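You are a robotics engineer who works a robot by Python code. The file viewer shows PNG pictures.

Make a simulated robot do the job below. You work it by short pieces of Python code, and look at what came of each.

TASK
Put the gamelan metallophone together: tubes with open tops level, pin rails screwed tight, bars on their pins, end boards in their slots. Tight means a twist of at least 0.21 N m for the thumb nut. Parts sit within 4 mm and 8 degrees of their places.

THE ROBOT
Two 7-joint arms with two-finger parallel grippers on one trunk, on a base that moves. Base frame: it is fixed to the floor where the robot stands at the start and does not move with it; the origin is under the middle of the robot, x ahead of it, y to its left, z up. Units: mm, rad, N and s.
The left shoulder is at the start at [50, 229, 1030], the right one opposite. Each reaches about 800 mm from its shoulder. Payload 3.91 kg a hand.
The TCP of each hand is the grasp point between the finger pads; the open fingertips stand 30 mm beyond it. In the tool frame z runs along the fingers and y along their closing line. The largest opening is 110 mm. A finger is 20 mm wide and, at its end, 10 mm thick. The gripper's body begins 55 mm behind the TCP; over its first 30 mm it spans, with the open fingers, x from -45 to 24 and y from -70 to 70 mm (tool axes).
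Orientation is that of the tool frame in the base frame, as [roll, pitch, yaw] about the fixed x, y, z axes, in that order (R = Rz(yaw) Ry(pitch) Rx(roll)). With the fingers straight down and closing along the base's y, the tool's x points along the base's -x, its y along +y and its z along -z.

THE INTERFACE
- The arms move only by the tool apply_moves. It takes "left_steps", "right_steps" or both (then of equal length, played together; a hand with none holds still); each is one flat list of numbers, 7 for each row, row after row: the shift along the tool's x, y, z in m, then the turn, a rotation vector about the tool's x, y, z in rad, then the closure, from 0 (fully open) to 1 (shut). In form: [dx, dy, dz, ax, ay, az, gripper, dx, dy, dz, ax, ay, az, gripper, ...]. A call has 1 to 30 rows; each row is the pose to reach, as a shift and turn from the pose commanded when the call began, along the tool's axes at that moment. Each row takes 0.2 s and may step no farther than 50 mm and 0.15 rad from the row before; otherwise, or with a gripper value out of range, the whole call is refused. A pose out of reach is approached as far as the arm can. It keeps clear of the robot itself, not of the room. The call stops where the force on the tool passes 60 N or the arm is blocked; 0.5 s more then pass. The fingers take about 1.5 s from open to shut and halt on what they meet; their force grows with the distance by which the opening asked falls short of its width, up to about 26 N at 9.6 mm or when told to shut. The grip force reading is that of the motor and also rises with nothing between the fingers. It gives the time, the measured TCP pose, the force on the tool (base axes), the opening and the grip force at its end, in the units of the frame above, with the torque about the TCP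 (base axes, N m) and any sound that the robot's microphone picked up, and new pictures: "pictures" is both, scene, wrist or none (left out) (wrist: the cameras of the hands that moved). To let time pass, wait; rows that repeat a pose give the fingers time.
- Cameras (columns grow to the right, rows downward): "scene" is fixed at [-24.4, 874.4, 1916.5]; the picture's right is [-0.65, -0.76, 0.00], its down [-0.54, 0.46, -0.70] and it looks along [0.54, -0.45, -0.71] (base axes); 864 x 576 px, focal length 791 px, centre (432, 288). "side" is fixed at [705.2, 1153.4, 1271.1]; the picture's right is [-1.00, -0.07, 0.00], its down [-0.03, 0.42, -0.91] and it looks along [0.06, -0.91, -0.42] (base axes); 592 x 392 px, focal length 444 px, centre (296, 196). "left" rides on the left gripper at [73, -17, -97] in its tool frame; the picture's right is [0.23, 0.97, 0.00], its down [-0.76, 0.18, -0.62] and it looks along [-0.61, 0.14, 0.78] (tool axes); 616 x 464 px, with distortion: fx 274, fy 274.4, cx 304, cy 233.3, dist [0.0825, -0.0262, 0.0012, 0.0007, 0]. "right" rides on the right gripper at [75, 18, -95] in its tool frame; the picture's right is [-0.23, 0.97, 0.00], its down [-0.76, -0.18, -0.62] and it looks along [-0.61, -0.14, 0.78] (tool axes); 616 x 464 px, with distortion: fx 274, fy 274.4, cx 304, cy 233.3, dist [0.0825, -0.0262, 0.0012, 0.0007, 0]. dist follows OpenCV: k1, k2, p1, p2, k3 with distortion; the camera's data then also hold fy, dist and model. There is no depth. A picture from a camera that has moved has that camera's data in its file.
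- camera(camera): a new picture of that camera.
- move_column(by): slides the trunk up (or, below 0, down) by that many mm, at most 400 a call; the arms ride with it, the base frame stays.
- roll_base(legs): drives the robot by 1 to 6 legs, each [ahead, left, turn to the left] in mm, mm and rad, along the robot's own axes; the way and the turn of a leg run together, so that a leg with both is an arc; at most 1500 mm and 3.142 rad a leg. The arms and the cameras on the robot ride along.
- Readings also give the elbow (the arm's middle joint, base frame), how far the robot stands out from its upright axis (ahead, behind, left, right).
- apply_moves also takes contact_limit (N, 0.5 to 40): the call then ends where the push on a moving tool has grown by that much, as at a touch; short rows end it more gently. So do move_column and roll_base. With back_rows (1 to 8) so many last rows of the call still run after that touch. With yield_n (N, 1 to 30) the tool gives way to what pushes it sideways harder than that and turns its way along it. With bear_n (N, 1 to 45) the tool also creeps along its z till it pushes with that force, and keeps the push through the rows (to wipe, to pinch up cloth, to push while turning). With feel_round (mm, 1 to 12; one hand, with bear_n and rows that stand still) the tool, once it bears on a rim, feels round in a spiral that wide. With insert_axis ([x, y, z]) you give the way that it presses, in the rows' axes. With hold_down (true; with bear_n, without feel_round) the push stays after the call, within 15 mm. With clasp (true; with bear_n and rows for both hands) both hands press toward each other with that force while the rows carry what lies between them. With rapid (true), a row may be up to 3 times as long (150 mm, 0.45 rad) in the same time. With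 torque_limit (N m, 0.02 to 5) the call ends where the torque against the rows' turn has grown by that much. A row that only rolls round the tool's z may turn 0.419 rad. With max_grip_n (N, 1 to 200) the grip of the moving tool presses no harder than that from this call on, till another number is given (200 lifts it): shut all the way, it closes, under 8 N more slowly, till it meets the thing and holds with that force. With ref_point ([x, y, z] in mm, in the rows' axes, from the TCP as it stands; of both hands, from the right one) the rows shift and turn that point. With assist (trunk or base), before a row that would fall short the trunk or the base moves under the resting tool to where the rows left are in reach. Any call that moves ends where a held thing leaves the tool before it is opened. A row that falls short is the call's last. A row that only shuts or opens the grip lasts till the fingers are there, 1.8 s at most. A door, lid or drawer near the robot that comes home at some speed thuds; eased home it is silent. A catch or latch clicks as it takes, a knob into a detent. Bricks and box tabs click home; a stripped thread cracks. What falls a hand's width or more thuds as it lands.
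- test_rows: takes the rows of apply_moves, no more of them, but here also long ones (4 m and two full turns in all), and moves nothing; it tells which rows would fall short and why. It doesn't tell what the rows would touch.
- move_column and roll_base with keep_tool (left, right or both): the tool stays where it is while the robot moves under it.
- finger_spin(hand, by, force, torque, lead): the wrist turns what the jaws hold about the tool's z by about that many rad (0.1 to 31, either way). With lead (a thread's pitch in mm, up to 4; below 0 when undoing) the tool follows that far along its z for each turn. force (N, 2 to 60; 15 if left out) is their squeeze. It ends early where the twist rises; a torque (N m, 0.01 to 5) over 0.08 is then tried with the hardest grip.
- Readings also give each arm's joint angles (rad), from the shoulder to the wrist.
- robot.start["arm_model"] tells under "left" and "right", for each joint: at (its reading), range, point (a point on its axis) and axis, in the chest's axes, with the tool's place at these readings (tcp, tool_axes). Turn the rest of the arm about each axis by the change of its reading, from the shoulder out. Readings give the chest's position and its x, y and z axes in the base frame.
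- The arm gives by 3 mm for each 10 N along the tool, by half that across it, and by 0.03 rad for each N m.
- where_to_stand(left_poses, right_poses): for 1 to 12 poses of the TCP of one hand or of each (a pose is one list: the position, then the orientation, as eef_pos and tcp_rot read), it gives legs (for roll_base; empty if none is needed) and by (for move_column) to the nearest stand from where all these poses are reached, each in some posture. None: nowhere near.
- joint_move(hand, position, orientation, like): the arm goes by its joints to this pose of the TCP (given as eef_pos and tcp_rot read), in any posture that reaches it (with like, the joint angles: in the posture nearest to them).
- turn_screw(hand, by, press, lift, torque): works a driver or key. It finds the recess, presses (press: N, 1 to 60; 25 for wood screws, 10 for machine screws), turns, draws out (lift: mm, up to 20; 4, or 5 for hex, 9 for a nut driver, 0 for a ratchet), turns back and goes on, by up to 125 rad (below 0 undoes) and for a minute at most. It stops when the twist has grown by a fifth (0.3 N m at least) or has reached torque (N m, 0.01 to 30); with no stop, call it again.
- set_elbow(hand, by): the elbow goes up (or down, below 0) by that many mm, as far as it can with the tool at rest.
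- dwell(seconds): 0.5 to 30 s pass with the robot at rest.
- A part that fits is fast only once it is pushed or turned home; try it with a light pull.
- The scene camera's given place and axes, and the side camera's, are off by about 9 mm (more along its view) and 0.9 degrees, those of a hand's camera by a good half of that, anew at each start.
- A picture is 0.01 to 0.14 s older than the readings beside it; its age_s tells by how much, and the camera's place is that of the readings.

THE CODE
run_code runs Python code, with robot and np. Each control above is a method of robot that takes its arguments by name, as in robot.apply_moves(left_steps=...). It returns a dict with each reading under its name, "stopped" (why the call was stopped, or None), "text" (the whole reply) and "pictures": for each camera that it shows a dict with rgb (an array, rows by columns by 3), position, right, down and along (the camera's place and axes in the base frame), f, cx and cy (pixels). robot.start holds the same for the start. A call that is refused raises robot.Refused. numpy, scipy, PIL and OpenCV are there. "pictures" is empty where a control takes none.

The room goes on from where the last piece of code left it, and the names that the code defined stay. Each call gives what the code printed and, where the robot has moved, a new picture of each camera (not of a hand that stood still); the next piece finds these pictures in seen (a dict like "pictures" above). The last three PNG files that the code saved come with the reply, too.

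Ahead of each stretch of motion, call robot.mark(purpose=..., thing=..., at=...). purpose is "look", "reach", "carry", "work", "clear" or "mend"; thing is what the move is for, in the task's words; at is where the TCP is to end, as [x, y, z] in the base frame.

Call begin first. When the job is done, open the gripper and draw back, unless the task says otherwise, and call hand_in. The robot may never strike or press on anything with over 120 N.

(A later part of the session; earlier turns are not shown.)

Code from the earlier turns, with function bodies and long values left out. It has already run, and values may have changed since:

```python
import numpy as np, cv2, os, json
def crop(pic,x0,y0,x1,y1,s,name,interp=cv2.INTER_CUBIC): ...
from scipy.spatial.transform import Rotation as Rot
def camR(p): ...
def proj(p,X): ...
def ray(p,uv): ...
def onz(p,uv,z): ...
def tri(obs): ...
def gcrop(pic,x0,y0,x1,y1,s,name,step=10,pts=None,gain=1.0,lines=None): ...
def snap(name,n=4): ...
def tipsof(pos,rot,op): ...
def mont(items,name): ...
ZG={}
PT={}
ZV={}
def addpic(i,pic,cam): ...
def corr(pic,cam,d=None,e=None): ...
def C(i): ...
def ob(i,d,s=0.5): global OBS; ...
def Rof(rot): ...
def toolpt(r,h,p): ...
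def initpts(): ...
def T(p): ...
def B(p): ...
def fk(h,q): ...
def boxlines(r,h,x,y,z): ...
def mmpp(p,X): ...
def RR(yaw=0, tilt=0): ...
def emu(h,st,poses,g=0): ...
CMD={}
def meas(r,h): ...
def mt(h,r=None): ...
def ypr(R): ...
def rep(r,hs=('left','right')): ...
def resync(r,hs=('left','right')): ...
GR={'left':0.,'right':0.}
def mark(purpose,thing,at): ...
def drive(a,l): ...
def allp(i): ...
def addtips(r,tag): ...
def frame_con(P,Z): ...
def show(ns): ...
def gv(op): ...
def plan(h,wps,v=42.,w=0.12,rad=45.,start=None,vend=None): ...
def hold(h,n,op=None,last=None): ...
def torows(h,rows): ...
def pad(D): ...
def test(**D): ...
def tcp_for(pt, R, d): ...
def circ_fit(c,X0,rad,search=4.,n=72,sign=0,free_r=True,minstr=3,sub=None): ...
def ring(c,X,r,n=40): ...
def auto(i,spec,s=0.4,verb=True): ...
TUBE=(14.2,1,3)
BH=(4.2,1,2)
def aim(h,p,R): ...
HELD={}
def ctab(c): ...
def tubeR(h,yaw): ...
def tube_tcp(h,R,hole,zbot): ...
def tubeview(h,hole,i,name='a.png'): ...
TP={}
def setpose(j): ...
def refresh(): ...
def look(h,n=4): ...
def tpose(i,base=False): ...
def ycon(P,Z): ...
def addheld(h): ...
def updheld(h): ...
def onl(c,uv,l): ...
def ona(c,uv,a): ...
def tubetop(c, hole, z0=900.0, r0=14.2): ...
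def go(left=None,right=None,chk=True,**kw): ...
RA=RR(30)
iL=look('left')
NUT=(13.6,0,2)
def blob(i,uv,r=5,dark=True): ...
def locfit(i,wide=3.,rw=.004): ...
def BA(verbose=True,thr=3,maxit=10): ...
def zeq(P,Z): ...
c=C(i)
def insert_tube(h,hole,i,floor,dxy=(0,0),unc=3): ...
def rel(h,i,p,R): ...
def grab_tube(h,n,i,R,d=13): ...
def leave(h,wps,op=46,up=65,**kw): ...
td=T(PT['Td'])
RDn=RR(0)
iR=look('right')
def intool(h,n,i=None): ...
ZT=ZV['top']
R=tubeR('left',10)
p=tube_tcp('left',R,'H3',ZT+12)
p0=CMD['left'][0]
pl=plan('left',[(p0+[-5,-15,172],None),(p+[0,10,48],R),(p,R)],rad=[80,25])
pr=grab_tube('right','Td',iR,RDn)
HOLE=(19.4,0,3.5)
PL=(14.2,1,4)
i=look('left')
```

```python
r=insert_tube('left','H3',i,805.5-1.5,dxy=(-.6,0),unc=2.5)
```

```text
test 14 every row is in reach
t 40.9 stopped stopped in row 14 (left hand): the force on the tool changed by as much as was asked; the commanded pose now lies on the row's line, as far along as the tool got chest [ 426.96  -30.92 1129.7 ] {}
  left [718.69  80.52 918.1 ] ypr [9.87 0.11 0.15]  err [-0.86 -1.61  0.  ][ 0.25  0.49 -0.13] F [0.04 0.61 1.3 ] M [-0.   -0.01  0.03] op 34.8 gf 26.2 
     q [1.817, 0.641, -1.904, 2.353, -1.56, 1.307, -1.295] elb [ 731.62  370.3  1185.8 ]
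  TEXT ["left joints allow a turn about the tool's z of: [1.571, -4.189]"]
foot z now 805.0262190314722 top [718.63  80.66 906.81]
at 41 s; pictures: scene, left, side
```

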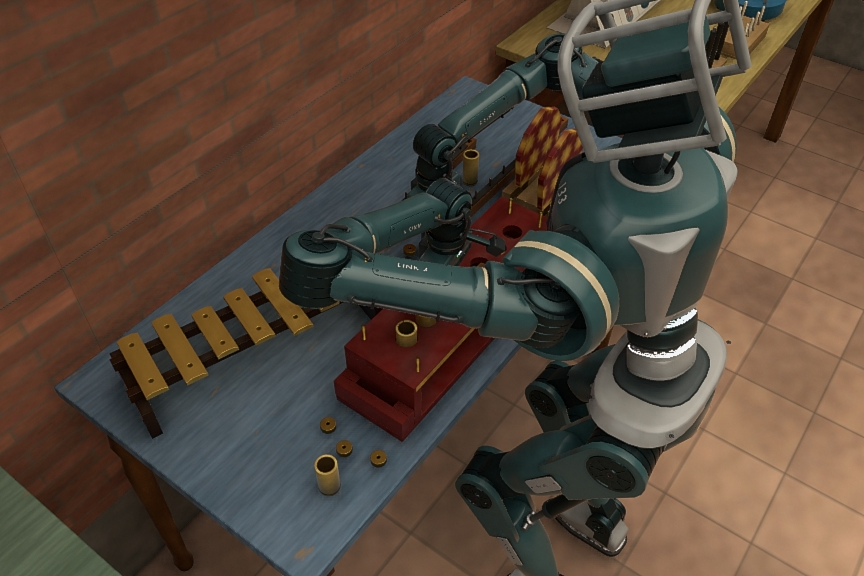

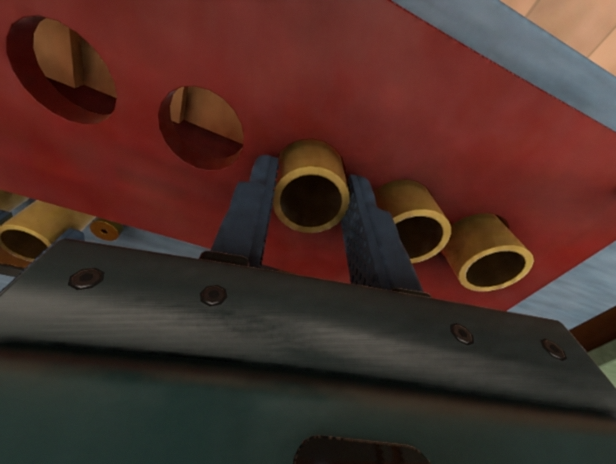

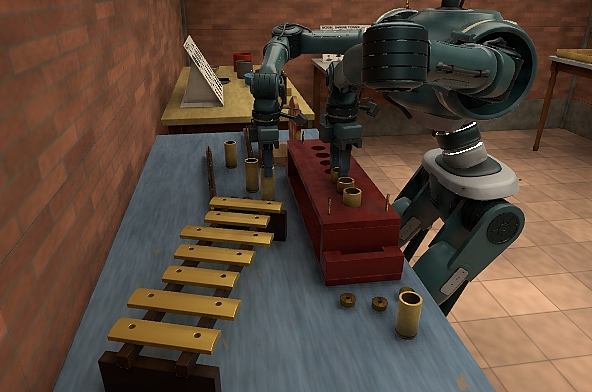

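```python
tb=T(PT['Tb']); RB=RR(30)
pl=leave('left',[((700,385,985),RB,62),(tb+[0,0,62],RB,64)],op=44,up=70,rad=[30,60])
R=tubeR('right',20); p=tube_tcp('right',R,'H4',ZT+12); p0=CMD['right'][0]
pr=hold('right',4)+plan('right',[(p0+[0,0,150],None),(p+[15,-20,30],R),(p-[2,0,0],R)],rad=[60,25])
mark('carry','fourth tube',tube_tcp('right',R,'H4',814))
r=go(left=pl,right=pr)
def addP(k): PT[f'P{k}']=np.r_[PT[f'H{k}'][:2],ZV['ptop']]; ZG[f'P{k}']='ptop'
addP(3)
iL=look('left'); auto(iL,dict(Tb=TUBE,N2=NUT,N1=NUT))
i=look('right'); ls=auto(i,dict(H5=HOLE,H6=HOLE,P1=PL,P2=PL,P3=PL,N4=NUT,RAl=(4.1,1,3),RBl=(4.1,1,3),B7n=BH))
BA(False); show(['P1','P2','P3']); print(tpose(i)[0]-T(TP[i][0])); tubeview('right','H4',i)
```

```text
test 16 every row is in reach
t 44.8 stopped None chest [ 427.06  -30.94 1129.6 ] {}
  left [690.25 437.91 893.7 ] ypr [29.92 -0.    0.49]  err [ 0.4  -0.63  1.66][ 0.43  0.25 -0.08] F [ 0.29 -0.07 -0.3 ] M [-0.   -0.01  0.  ] op 63.8 gf 0.0 
     q [1.927, 1.913, -2.005, 2.154, -1.728, 1.562, -2.354] elb [ 396.42  496.96 1093.  ]
  right [719.59  24.67 995.7 ] ypr [19.78  0.23 -0.21]  err [ 3.46  0.99 -1.49][-0.17 -0.13 -0.22] F [ 1.16  0.54 -0.7 ] M [-0.01  0.01 -0.02] op 34.6 gf 25.4 
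     q [1.819, 0.096, -1.587, 1.946, -1.342, 1.492, -1.644] elb [ 779.16 -270.66 1207.1 ]
  TEXT ["left joints allow a turn about the tool's z of: [0.524, -5.411]", "right joints allow a turn about the tool's z of: [5.411, -1.396]"]
  L15 Tb [0.12 1.34] r 14.27 n 72
  L15 N2 [0.21 1.66] r 13.48 n 72
  L15 N1 [-0.02  1.62] r 13.73 n 71
  R16 H5 [1.74 0.21] r 19.38 n 64
  R16 H6 [1.66 0.6 ] r 19.36 n 69
  R16 P1 [ 1.9  -1.27] r 14.18 n 72
  R16 P2 [ 1.86 -0.93] r 14.19 n 72
  R16 P3 [2.3  0.71] r 14.22 n 72
  R16 N4 failed 9
  R16 RAl failed 21
  R16 RBl [1.22 0.76] r 4.19 n 58
  R16 B7n failed None
P1 [719.42 191.03 905.16] | P2 [718.38 137.29 905.16] | P3 [719.43  80.9  905.16] | 
[-1.81  0.15  0.92]
foot - hole [-0.84  1.42 11.57] top-hole [ -0.78   1.31 104.59]
at 45 s; pictures: scene, right, left, side, a.png
```

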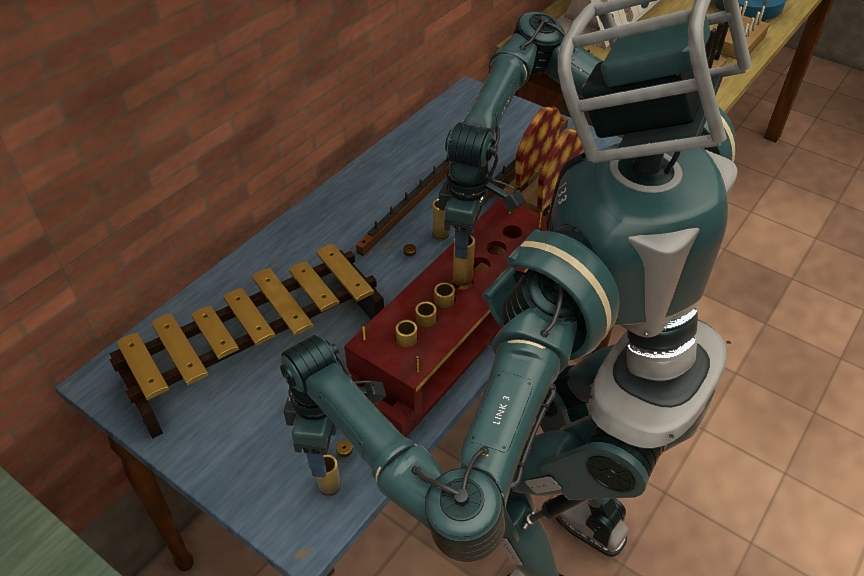

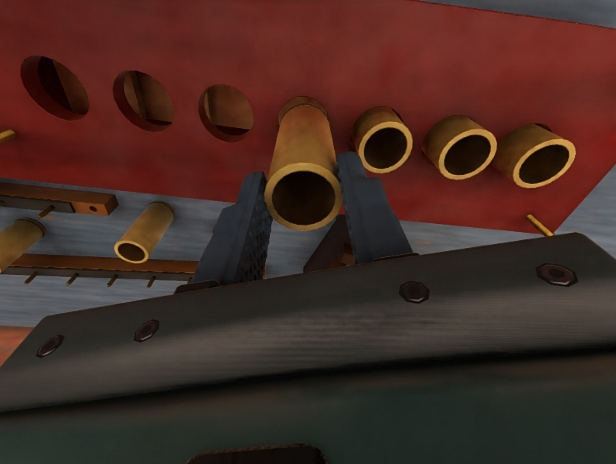

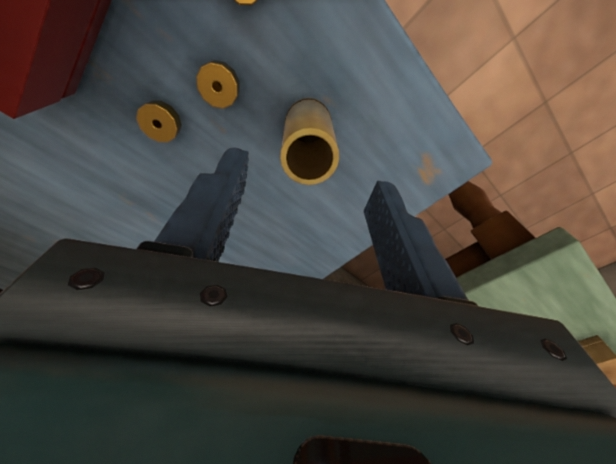

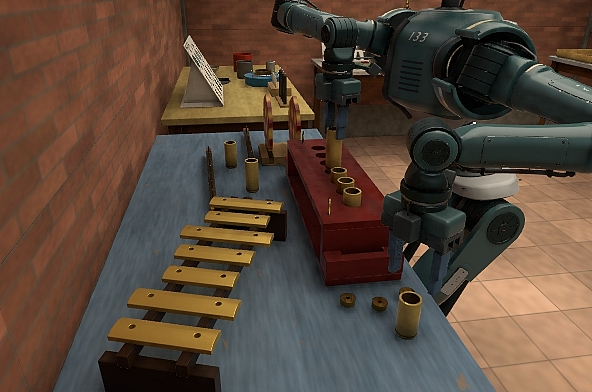

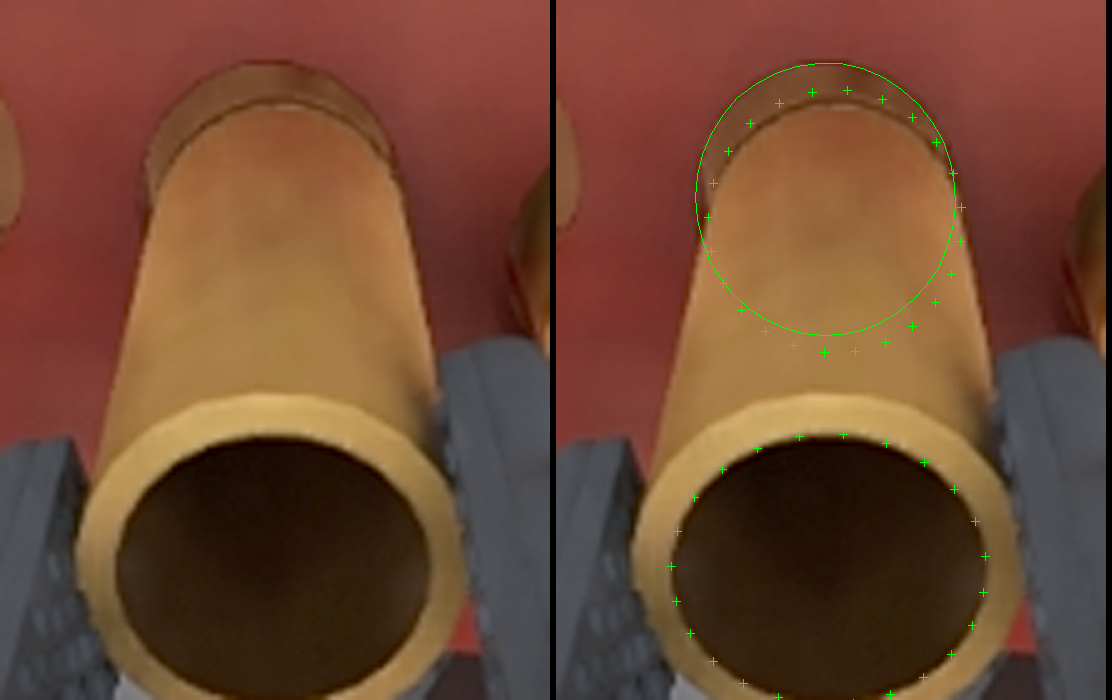

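```python
r=insert_tube('right','H4',i,813,dxy=(-.3,0),unc=3)
top=mt('right')[0][2]-HELD['right']['c'][2]
assert abs(top-906)<3
te=T(PT['Te']); RE=RR(0)
pr=leave('right',[(te+[-15,12,130],RE,62),(te+[0,0,62],RE,64)],op=44,up=70,rad=[30,45])
pl=grab_tube('left','Tb',iL,RB)
mark('reach','fifth tube (right hand), shortest tube (left hand)',tcp_for(te,RE,13))
r=go(left=pl,right=pr)
intool('left','Tb'); iR=look('right'); auto(iR,dict(Te=TUBE,Tf=TUBE,N4=NUT,RAl=(4.1,1,3),RBl=(4.1,1,3)))
```

```text
test 15 every row is in reach
t 49.7 stopped stopped in row 15 (right hand): the force on the tool changed by as much as was asked; the commanded pose now lies on the row's line, as far along as the tool got chest [ 426.96  -30.92 1129.6 ] {}
  right [718.13  23.28 917.1 ] ypr [19.78  0.23 -0.21]  err [1.52 0.88 0.  ][-0.1  -0.1  -0.22] F [ 1.07 -0.26  1.  ] M [-0.05 -0.02  0.02] op 34.6 gf 26.0 
     q [1.691, 0.08, -1.738, 1.965, -1.524, 1.384, -1.613] elb [ 787.2  -264.16 1163.  ]
  TEXT ["right joints allow a turn about the tool's z of: [5.236, -1.396]"]
foot z now 812.0010841189838 top [716.36  23.72 905.02]
Tb seen [-0.01 -0.02  0.  ] 14.295109771338351 72
test 14 every row is in reach
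t 53.1 stopped None chest [ 427.81  -31.23 1128.6 ] {}
  left [690.57 439.68 842.4 ] ypr [29.86 -0.11  0.21]  err [-0.2  -0.39  1.52][ 0.53  0.52 -0.25] F [ 0.56 -0.24 -0.8 ] M [-0.01 -0.03  0.  ] op 32.2 gf 26.1 
     q [1.873, 1.881, -2.142, 2.105, -1.794, 1.382, -2.351] elb [ 402.96  500.22 1095.2 ]
  right [ 899.74 -157.25  911.  ] ypr [-0.1  -0.17 -0.38]  err [1.86 0.71 0.52][-0.38  0.17 -0.1 ] F [-0.32 -0.03  0.2 ] M [ 0.01 -0.02 -0.01] op 63.5 gf 0.1 
     q [1.651, 0.578, -1.761, 1.684, -1.52, 1.426, -2.04] elb [ 746.71 -409.42 1146.5 ]
  TEXT ["left joints allow a turn about the tool's z of: [0.524, -5.411]", "right joints allow a turn about the tool's z of: [5.061, -0.873]"]
left Tb shift [-1.11  0.27  1.51] r 14.45 tool [ 1.02  0.05 11.53] [ 0.  0. -1.] L 65.51342019552328
  R18 Te [0.27 0.27] r 14.19 n 72
  R18 Tf [-0.31  2.34] r 14.11 n 72
  R18 N4 [0.15 0.03] r 13.60 n 58
  R18 RAl [-0.4  -0.37] r 4.13 n 72
  R18 RBl [0.41 0.78] r 4.18 n 72
at 53 s; pictures: scene, right, left, side
```

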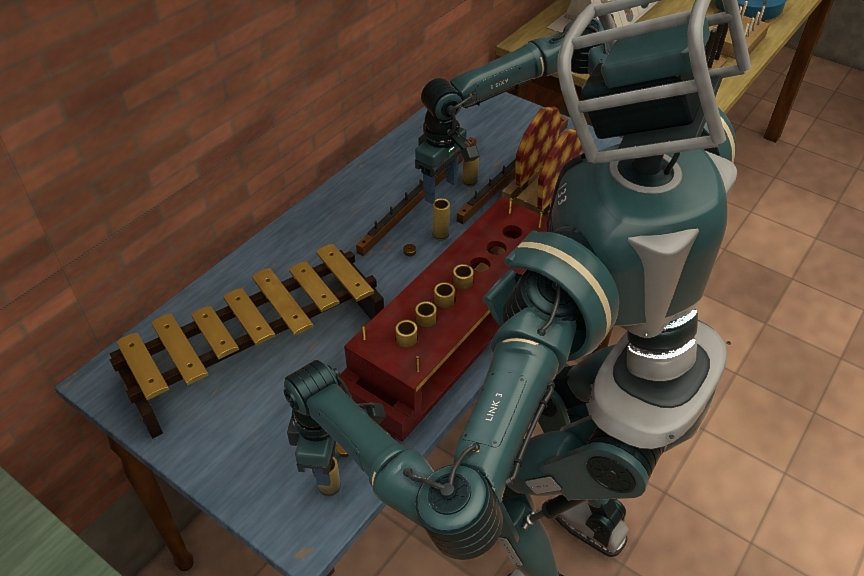

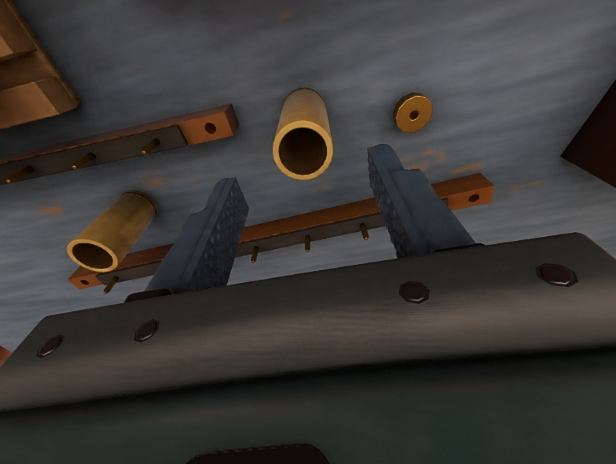

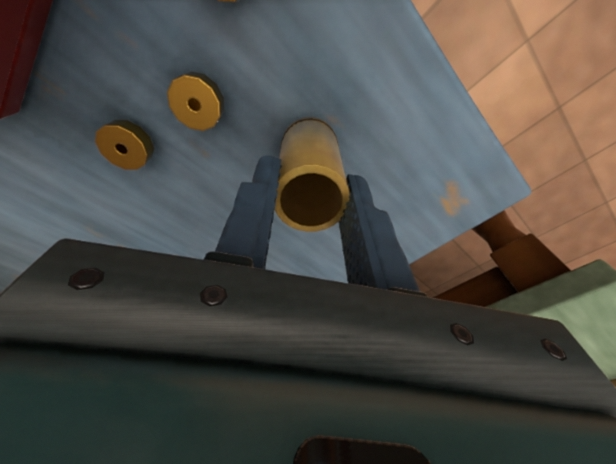

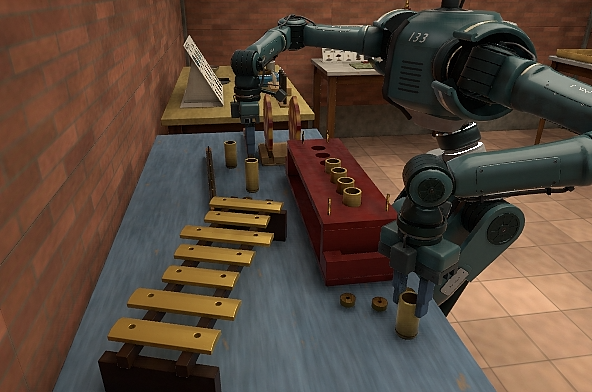

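```python
mark('reach','fifth tube',tcp_for(te,RE,13))
pr=grab_tube('right','Te',iR,RE)
r=go(right=pr[:-3]); intool('right','Te')
R=tubeR('right',20); p=tube_tcp('right',R,'H5',ZT+12); p0=CMD['right'][0]
mark('carry','fifth tube',tube_tcp('right',R,'H5',823))
r=go(right=plan('right',[(p0+[0,0,150],None),(p+[15,-20,26],R),(p-[1,0.5,0],R)],rad=[60,25]))
addP(4)
i=look('right'); ls=auto(i,dict(H6=HOLE,H7=HOLE,P2=PL,P3=PL,P4=PL,Tf=TUBE,RBl=(4.1,1,3),SRFt=(2.,-1,2.5)))
BA(False); show(['P2','P3','P4']); print(tpose(i)[0]-T(TP[i][0])); tubeview('right','H5',i)
```

```text
Te seen [0.27 0.27 0.  ] 14.19118876647088 72
test 5 every row is in reach
t 55.0 stopped None chest [ 427.72  -31.2  1128.6 ] {}
  right [ 898.67 -159.57  861.9 ] ypr [-0.1  -0.17  0.26]  err [ 2.43 -0.86  1.1 ][-0.06  0.36 -0.17] F [-0.32  0.39  0.7 ] M [ 0.03 -0.02 -0.01] op 34.6 gf 25.5 
     q [1.56, 0.574, -1.799, 1.667, -1.599, 1.337, -2.039] elb [ 750.64 -408.92 1123.  ]
  TEXT ["right joints allow a turn about the tool's z of: [5.061, -0.873]"]
right Te shift [-0.45 -1.18  0.14] r 14.24 tool [ 0.16 -0.01 12.92] [ 0.  0. -1.] L 83.97499624956333
test 11 every row is in reach
t 57.7 stopped None chest [ 426.81  -29.85 1130.5 ] {}
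  right [719.88 -32.88 990.7 ] ypr [19.72 -0.34  0.15]  err [ 2.32 -0.47  2.66][ 0.08  0.21 -0.28] F [ 0.66 -0.26 -0.2 ] M [-0.   -0.02 -0.01] op 34.6 gf 26.3 
     q [1.805, 0.288, -1.604, 2.103, -1.354, 1.484, -1.679] elb [ 773.73 -328.08 1202.2 ]
  TEXT ["right joints allow a turn about the tool's z of: [5.76, -1.222]"]
  R20 H6 [ 0.52 -1.56] r 19.40 n 65
  R20 H7 [ 0.42 -1.37] r 19.40 n 70
  R20 P2 [ 0.6  -2.33] r 14.23 n 72
  R20 P3 [ 0.51 -2.1 ] r 14.25 n 72
  R20 P4 [ 0.67 -1.98] r 14.26 n 72
  R20 Tf [-0.34 -0.73] r 14.16 n 60
  R20 RBl [ 0.09 -1.25] r 4.06 n 65
  R20 SRFt [ 0.27 -1.11] r 2.02 n 68
P2 [718.49 137.25 904.94] | P3 [719.52  80.79 904.95] | P4 [718.84  23.56 904.95] | 
[-0.58  1.39  0.37]
foot - hole [ 0.87  0.97 14.21] top-hole [ 1.06  1.17 98.18]
at 58 s; pictures: scene, right, side, a.png
```

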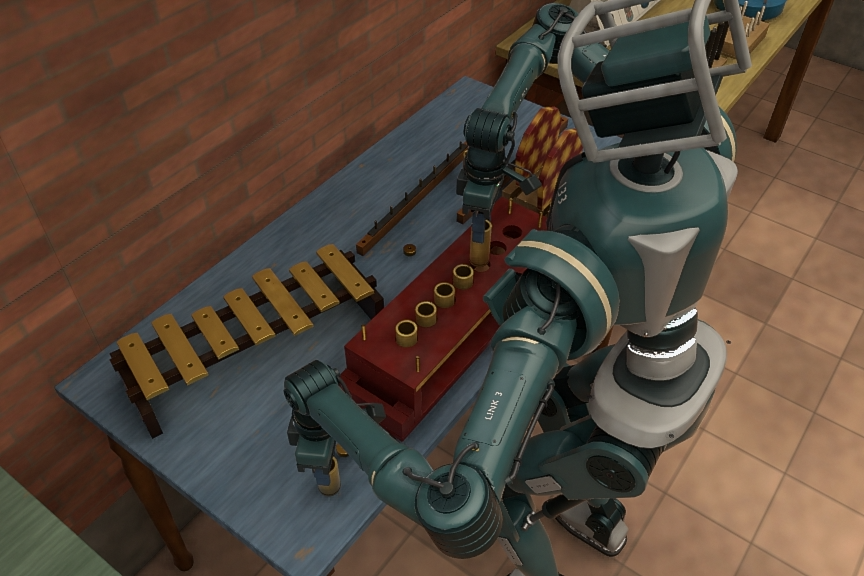

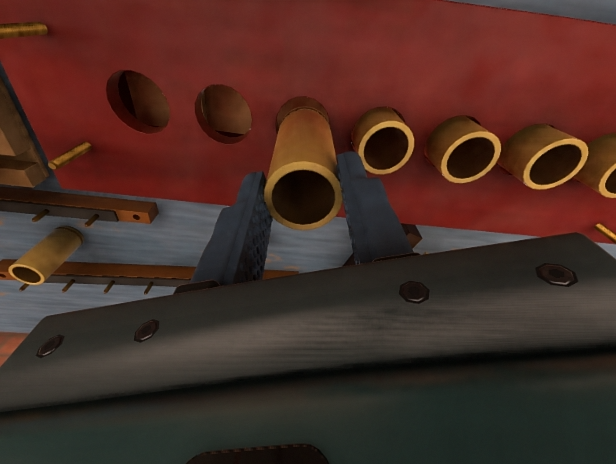

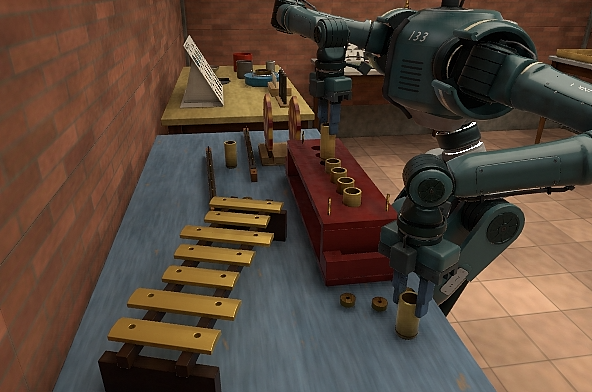

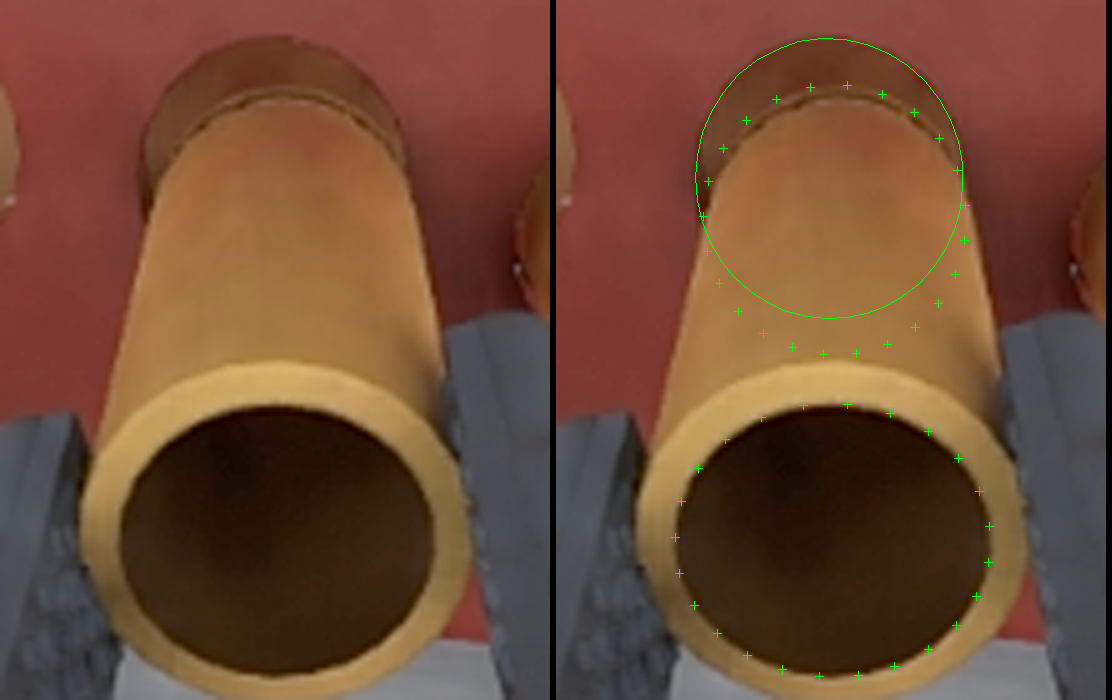

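```python
r=insert_tube('right','H5',i,821,dxy=(-.1,0),unc=3)
top=mt('right')[0][2]-HELD['right']['c'][2]
assert abs(top-906)<3
tf=T(PT['Tf']); RF=RR(-40)
pr=leave('right',[(tf+[-15,25,135],RF,62),(tf+[0,0,62],RF,64)],op=44,up=72,rad=[30,45])
R=tubeR('left',-15); p=tube_tcp('left',R,'H7',ZT+12); p0=CMD['left'][0]
pl=plan('left',[(p0+[20,-10,175],None),((745,60,1012),RR(0)),(p+[3,12,45],R),(p+[.5,1,0],R)],rad=[80,100,25])
mark('carry','shortest tube',tube_tcp('left',R,'H7',840))
r=go(left=pl,right=pr)
addP(5)
iR=look('right'); auto(iR,dict(Tf=TUBE))
i=look('left'); ls=auto(i,dict(H6=HOLE,P3=PL,P4=PL,P5=PL,SRFt=(2.,-1,2.5),SRNt=(2.,-1,2.5),RBl=(4.1,1,3)))
BA(False); show(['P3','P4','P5','SRFt','SRNt']); print(tpose(i)[0]-T(TP[i][0])); tubeview('left','H7',i)
```

```text
test 15 every row is in reach
t 62.1 stopped stopped in row 13 (right hand): the force on the tool changed by as much as was asked; the commanded pose now lies on the row's line, as far along as the tool got chest [ 426.89  -30.8  1132.4 ] {}
  right [719.25 -32.94 918.4 ] ypr [19.72 -0.34  0.15]  err [2.89 0.67 0.  ][-0.05  0.34 -0.28] F [-0.2   0.87  0.4 ] M [-0.01 -0.03 -0.02] op 34.6 gf 26.1 
     q [1.691, 0.269, -1.756, 2.122, -1.546, 1.377, -1.642] elb [ 779.95 -321.86 1164.8 ]
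  TEXT ["right joints allow a turn about the tool's z of: [4.712, -1.222]"]
foot z now 820.8089011283246 top [718.87 -31.02 904.78]
test 20 every row is in reach
t 66.4 stopped None chest [ 426.98  -30.82 1132.6 ] {}
  left [ 718.88 -145.55  966.2 ] ypr [-15.01  -0.63   0.38]  err [-0.72 -2.41 -1.99][ 0.48  0.34 -0.01] F [-0.27  0.58 -1.3 ] M [-0.   -0.06  0.  ] op 32.2 gf 26.1 
     q [1.848, -0.117, -1.71, 1.738, -1.311, 1.367, -1.599] elb [ 770.05  142.04 1210.9 ]
  right [ 950.49 -345.27  902.  ] ypr [-39.99  -0.23  -0.15]  err [ 0.31 -0.02  0.6 ][0.03 0.27 0.01] F [-1.26  0.3  -0.3 ] M [ 0.01 -0.01 -0.02] op 64.0 gf 0.1 
     q [1.637, 0.878, -1.803, 1.443, -1.503, 1.401, -1.885] elb [ 689.28 -482.95 1142.7 ]
  TEXT ["left joints allow a turn about the tool's z of: [1.396, -4.363]", "right joints allow a turn about the tool's z of: [4.887, -1.047]"]
  R21 Tf [-0.75 -1.11] r 14.28 n 72
  L22 H6 [0.93 0.25] r 19.53 n 64
  L22 P3 failed None
  L22 P4 [0.97 0.68] r 14.20 n 39
  L22 P5 [0.6  0.89] r 14.25 n 72
  L22 SRFt failed None
  L22 SRNt [1.23 0.44] r 2.01 n 72
  L22 RBl failed None
P3 [719.48  80.75 905.1 ] | P4 [718.79  23.56 905.11] | P5 [718.02 -31.79 905.1 ] | SRFt [ 752.63 -188.25  914.82] | SRNt [ 683.35 -187.98  914.82] | 
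[-0.9  -0.38 -0.05]
foot - hole [-1.8  -0.88 10.22] top-hole [-1.25 -1.22 75.73]
at 66 s; pictures: scene, right, left, side, a.png
```

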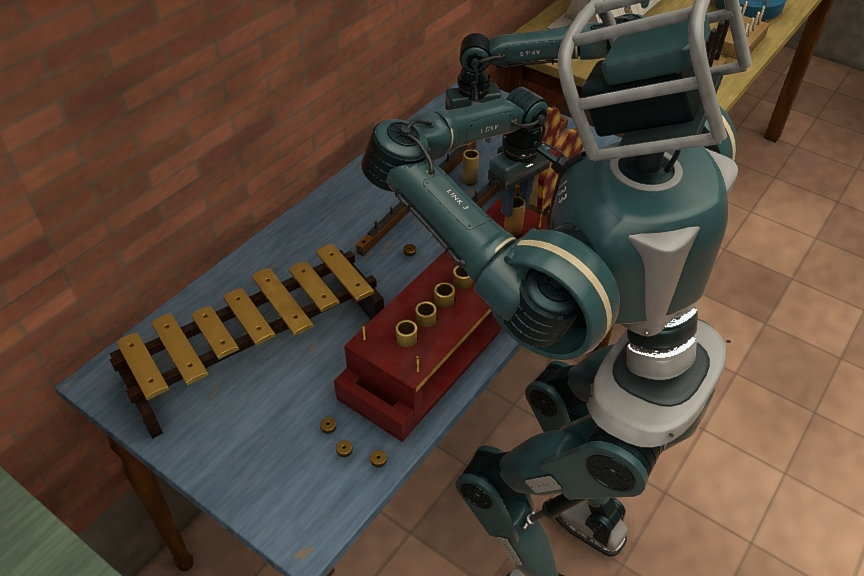

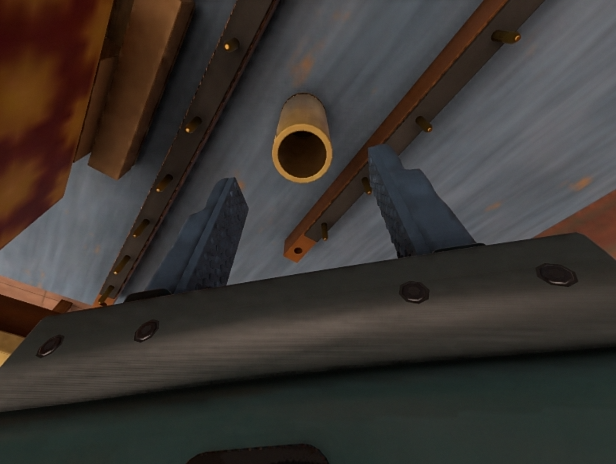

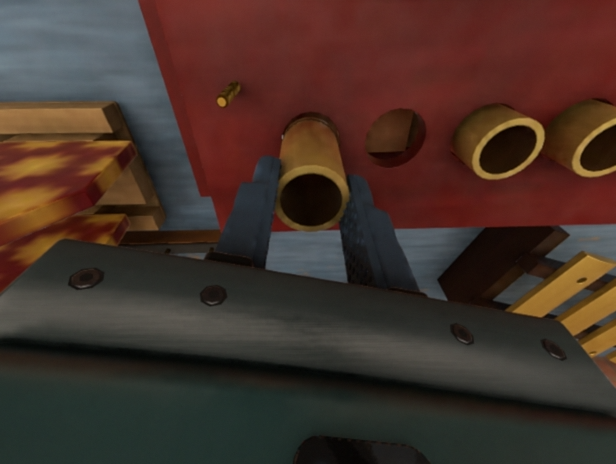

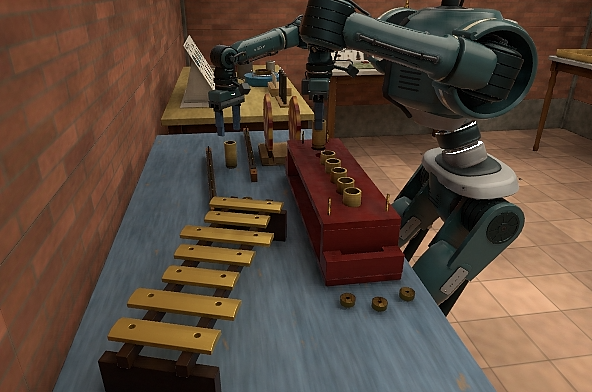

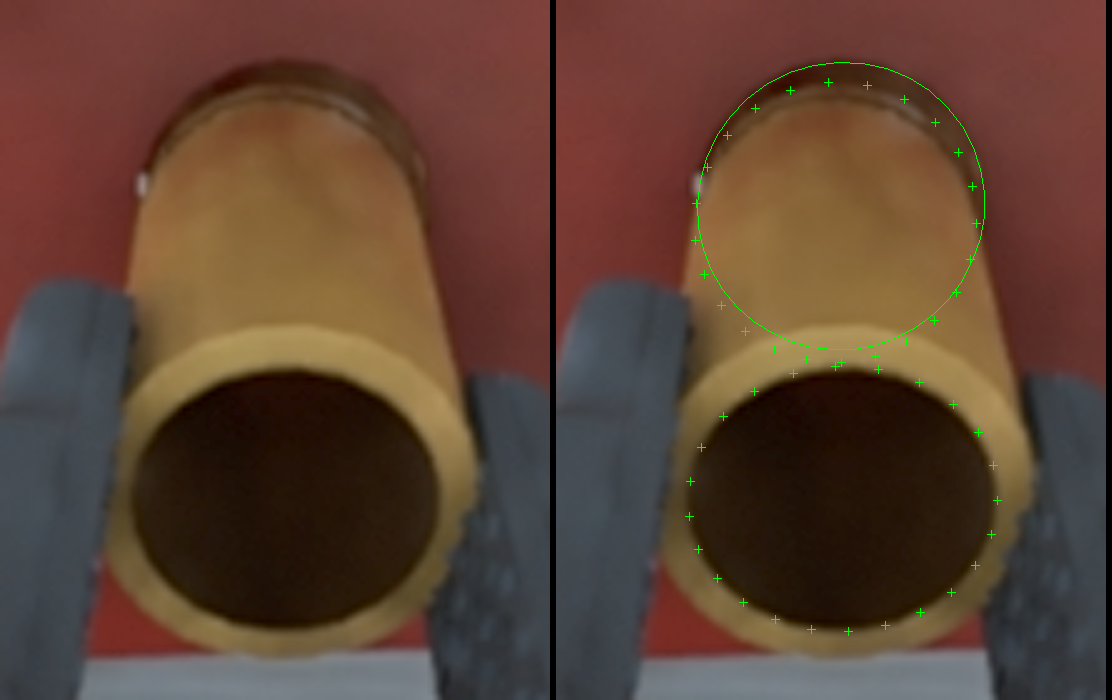

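```python
r=insert_tube('left','H7',i,839.5,dxy=(0,0),unc=3)
top=mt('left')[0][2]-HELD['left']['c'][2]
assert abs(top-906)<3
pl=leave('left',[((730,150,995),RR(0),44),((712,305,985),RR(0),44)],op=44,up=72,rad=[30,60])
pr=grab_tube('right','Tf',iR,RF)
mark('reach','sixth tube',tcp_for(tf,RF,13))
r=go(left=pl,right=pr); intool('right','Tf')
R=tubeR('right',25); p=tube_tcp('right',R,'H6',ZT+12); p0=CMD['right'][0]
mark('carry','sixth tube',tube_tcp('right',R,'H6',830))
r=go(right=plan('right',[(p0+[0,10,165],None),((860,-150,1025),RR(0)),(p+[12,-5,45],R),(p-[1.5,0,0],R)],rad=[60,60,25]))
addP(7)
i=look('right'); ls=auto(i,dict(P3=PL,P4=PL,P5=PL,P7=PL,SRFt=(2.,-1,2.5),SRNt=(2.,-1,2.5),RBl=(4.1,1,3)))
BA(False); show(['P3','P4','P5','P7','SRFt','SRNt']); print(tpose(i)[0]-T(TP[i][0])); tubeview('right','H6',i)
```

```text
test 15 every row is in reach
t 70.2 stopped stopped in row 14 (left hand): the force on the tool changed by as much as was asked; the commanded pose now lies on the row's line, as far along as the tool got chest [ 426.55  -31.34 1134.4 ] {}
  left [ 719.6  -142.95  917.3 ] ypr [-15.07  -0.34   0.03]  err [-1.14 -1.09  0.  ][ 0.38  0.64 -0.07] F [-0.51  0.02  1.5 ] M [ 0.01 -0.02  0.01] op 32.2 gf 26.2 
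     q [1.782, -0.131, -1.813, 1.754, -1.4, 1.272, -1.574] elb [ 775.69  141.1  1190.1 ]
  TEXT ["left joints allow a turn about the tool's z of: [1.396, -4.712]"]
foot z now 840.2157840512297 top [ 717.63 -142.62  905.73]
Tf seen [-0.02 -0.03  0.  ] 14.282637241026736 72
test 17 every row is in reach
t 74.0 stopped None chest [ 426.55  -31.34 1133.9 ] {}
  left [711.38 301.32 987.4 ] ypr [-0.22 -0.46  0.44]  err [-0.62 -3.68  2.4 ][ 0.44  0.46 -0.22] F [-0.73  0.38 -0.1 ] M [-0.02 -0.01  0.  ] op 44.5 gf 0.1 
     q [1.986, 1.555, -1.801, 2.382, -1.429, 1.703, -2.313] elb [ 496.66  509.73 1139.7 ]
  right [ 950.35 -345.85  852.2 ] ypr [-39.99   0.17  -0.03]  err [ 1.27  0.08 -0.45][-0.04  0.19  0.  ] F [-0.73  0.38 -0.6 ] M [-0.02 -0.01  0.02] op 32.3 gf 26.3 
     q [1.545, 0.862, -1.82, 1.417, -1.548, 1.3, -1.885] elb [ 694.76 -482.83 1123.5 ]
  TEXT ["left joints allow a turn about the tool's z of: [0.698, -5.236]", "right joints allow a turn about the tool's z of: [4.887, -1.047]"]
right Tf shift [-0.43 -0.27  0.29] r 14.26 tool [ 0.42  0.05 12.9 ] [-0. -0. -1.] L 74.89058690159379
test 16 every row is in reach
t 77.7 stopped None chest [ 426.9   -32.04 1133.6 ] {}
  right [717.86 -87.62 979.2 ] ypr [24.82 -0.23 -0.09]  err [0.7  0.31 0.27][-0.24  0.3  -0.18] F [-0.28 -0.75 -0.2 ] M [-0.02 -0.03 -0.01] op 32.3 gf 25.9 
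     q [1.785, 0.48, -1.637, 2.25, -1.395, 1.48, -1.817] elb [ 757.33 -385.74 1193.7 ]
  TEXT ["right joints allow a turn about the tool's z of: [5.934, -1.222]"]
  R24 P3 [-0.54 -1.84] r 14.19 n 72
  R24 P4 [-0.61 -1.49] r 14.21 n 72
  R24 P5 [-0.61 -1.13] r 14.24 n 66
  R24 P7 [-0.57  1.07] r 14.23 n 72
  R24 SRFt [-0.98  0.28] r 1.94 n 72
  R24 SRNt [-0.37  0.42] r 2.02 n 72
  R24 RBl [-1.03  0.09] r 3.94 n 66
P3 [719.5   80.72 905.01] | P4 [718.8   23.45 905.01] | P5 [717.99 -31.96 905.02] | P7 [ 718.15 -142.83  905.01] | SRFt [ 752.6  -188.3   914.77] | SRNt [ 683.36 -187.97  914.74] | 
[0.14 0.37 1.14]
foot - hole [-1.06  1.07 13.71] top-hole [-0.52  1.25 88.6 ]
at 78 s; pictures: scene, right, left, side, a.png
```

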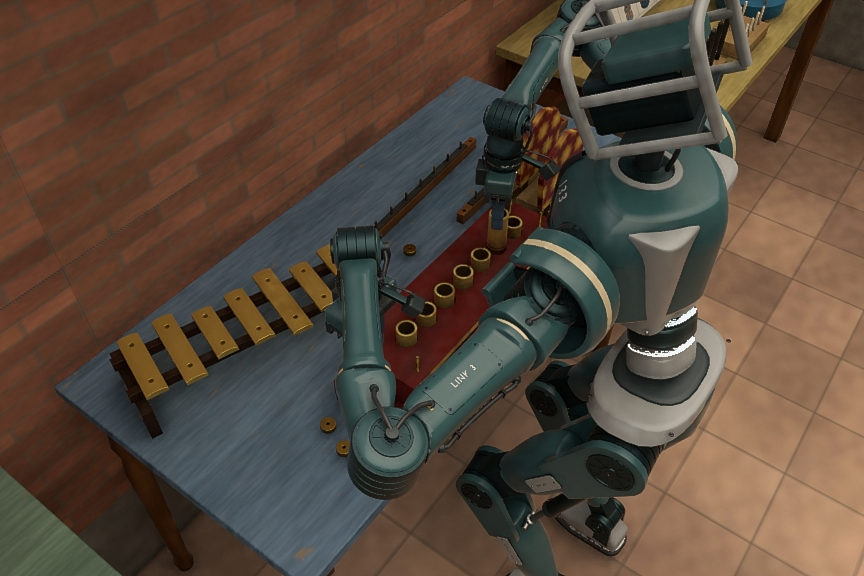

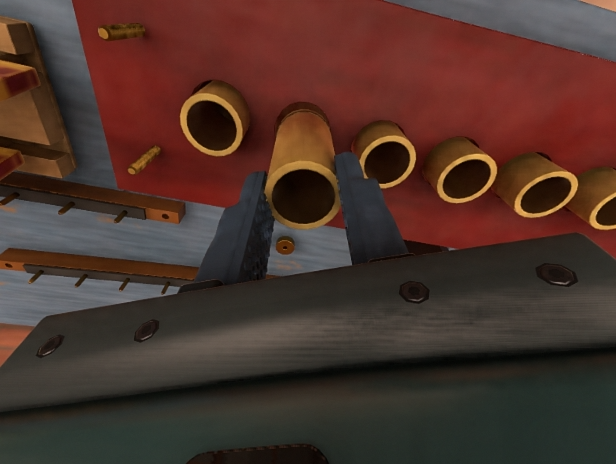

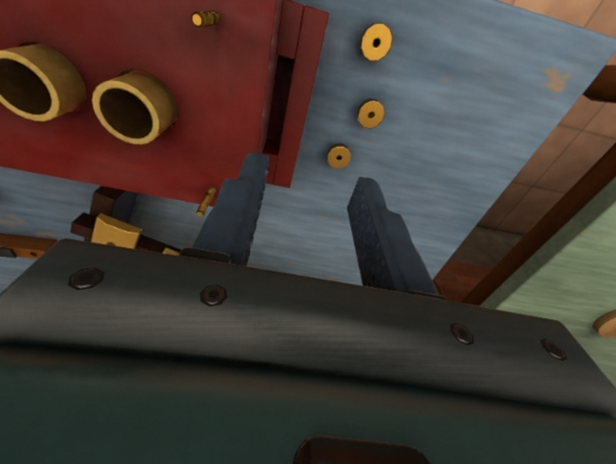

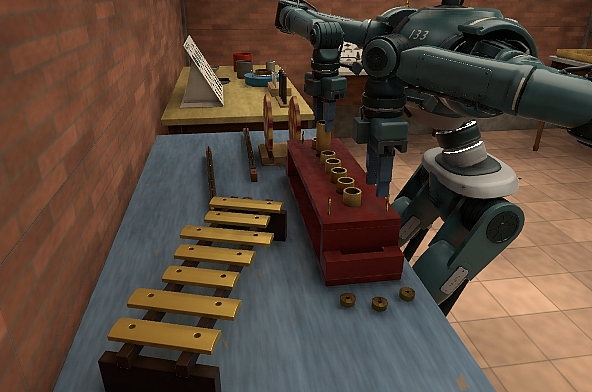

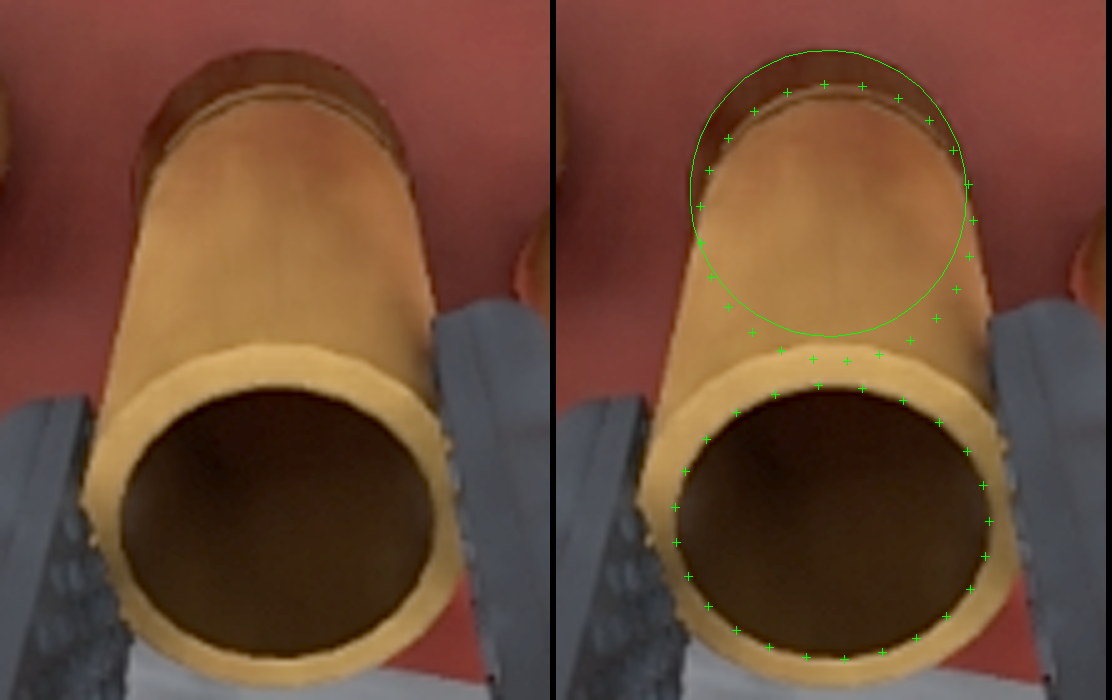

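```python
r=insert_tube('right','H6',i,830,dxy=(0,0),unc=3)
top=mt('right')[0][2]-HELD['right']['c'][2]; print(top)
zr=ZV['rail']; print(zr)
show(['RAl','RAr','RBl','RBr','SLFt','SLNt','SRFt','SRNt'])
print('A end',T(onz(C('R5'),[(31.5,171),(60,184)],zr)))
print('B pins',T(onz(C('R1'),[(243,134.5),(210,141.3),(178.5,148),(147.5,154.5),(116.5,160.5),(87,166.5),(57.5,173)],zr+4)))
gcrop(C('R21'),80,0,300,310,4,'a.png',gain=1.8)
gcrop(C('R21'),275,0,555,270,4,'b.png',gain=1.8)
gcrop(C('R18'),0,95,250,195,5,'c.png',gain=1.8)
```

```text
test 15 every row is in reach
t 81.8 stopped stopped in row 14 (right hand): the force on the tool changed by as much as was asked; the commanded pose now lies on the row's line, as far along as the tool got chest [ 425.33  -30.43 1133.5 ] {}
  right [719.16 -89.06 918.5 ] ypr [24.94  0.23  0.15]  err [1.58 0.15 0.  ][ 0.04  0.4  -0.06] F [ 0.15 -0.24  0.1 ] M [-0.01 -0.01  0.  ] op 32.3 gf 26.1 
     q [1.688, 0.471, -1.772, 2.262, -1.585, 1.389, -1.792] elb [ 760.23 -382.22 1160.7 ]
  TEXT ["right joints allow a turn about the tool's z of: [4.712, -1.222]"]
foot z now 831.7956522586366 top [719.16 -88.23 906.69]
905.6049638848407
784.9004501926277
RAl [1000.56  -24.4   784.89] | RAr [1021.08 -448.97  784.9 ] | RBl [ 888.42 -231.21  784.91] | RBr [ 886.41 -656.11  784.9 ] | SLFt [776.75 235.35 914.72] | SLNt [661.92 235.75 914.81] | SRFt [ 752.6  -188.3   914.77] | SRNt [ 683.36 -187.97  914.74] | 
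A end [[1013.34 -463.72  784.9 ]
 [1030.92 -463.03  784.9 ]]
B pins [[ 890.28 -275.83  788.9 ]
 [ 889.36 -333.28  788.9 ]
 [ 889.05 -389.51  788.9 ]
 [ 888.81 -445.86  788.9 ]
 [ 887.89 -502.67  788.9 ]
 [ 887.51 -557.96  788.9 ]
 [ 887.91 -615.    788.9 ]]
at 82 s; pictures: scene, right, side, a.png, b.png, c.png
```

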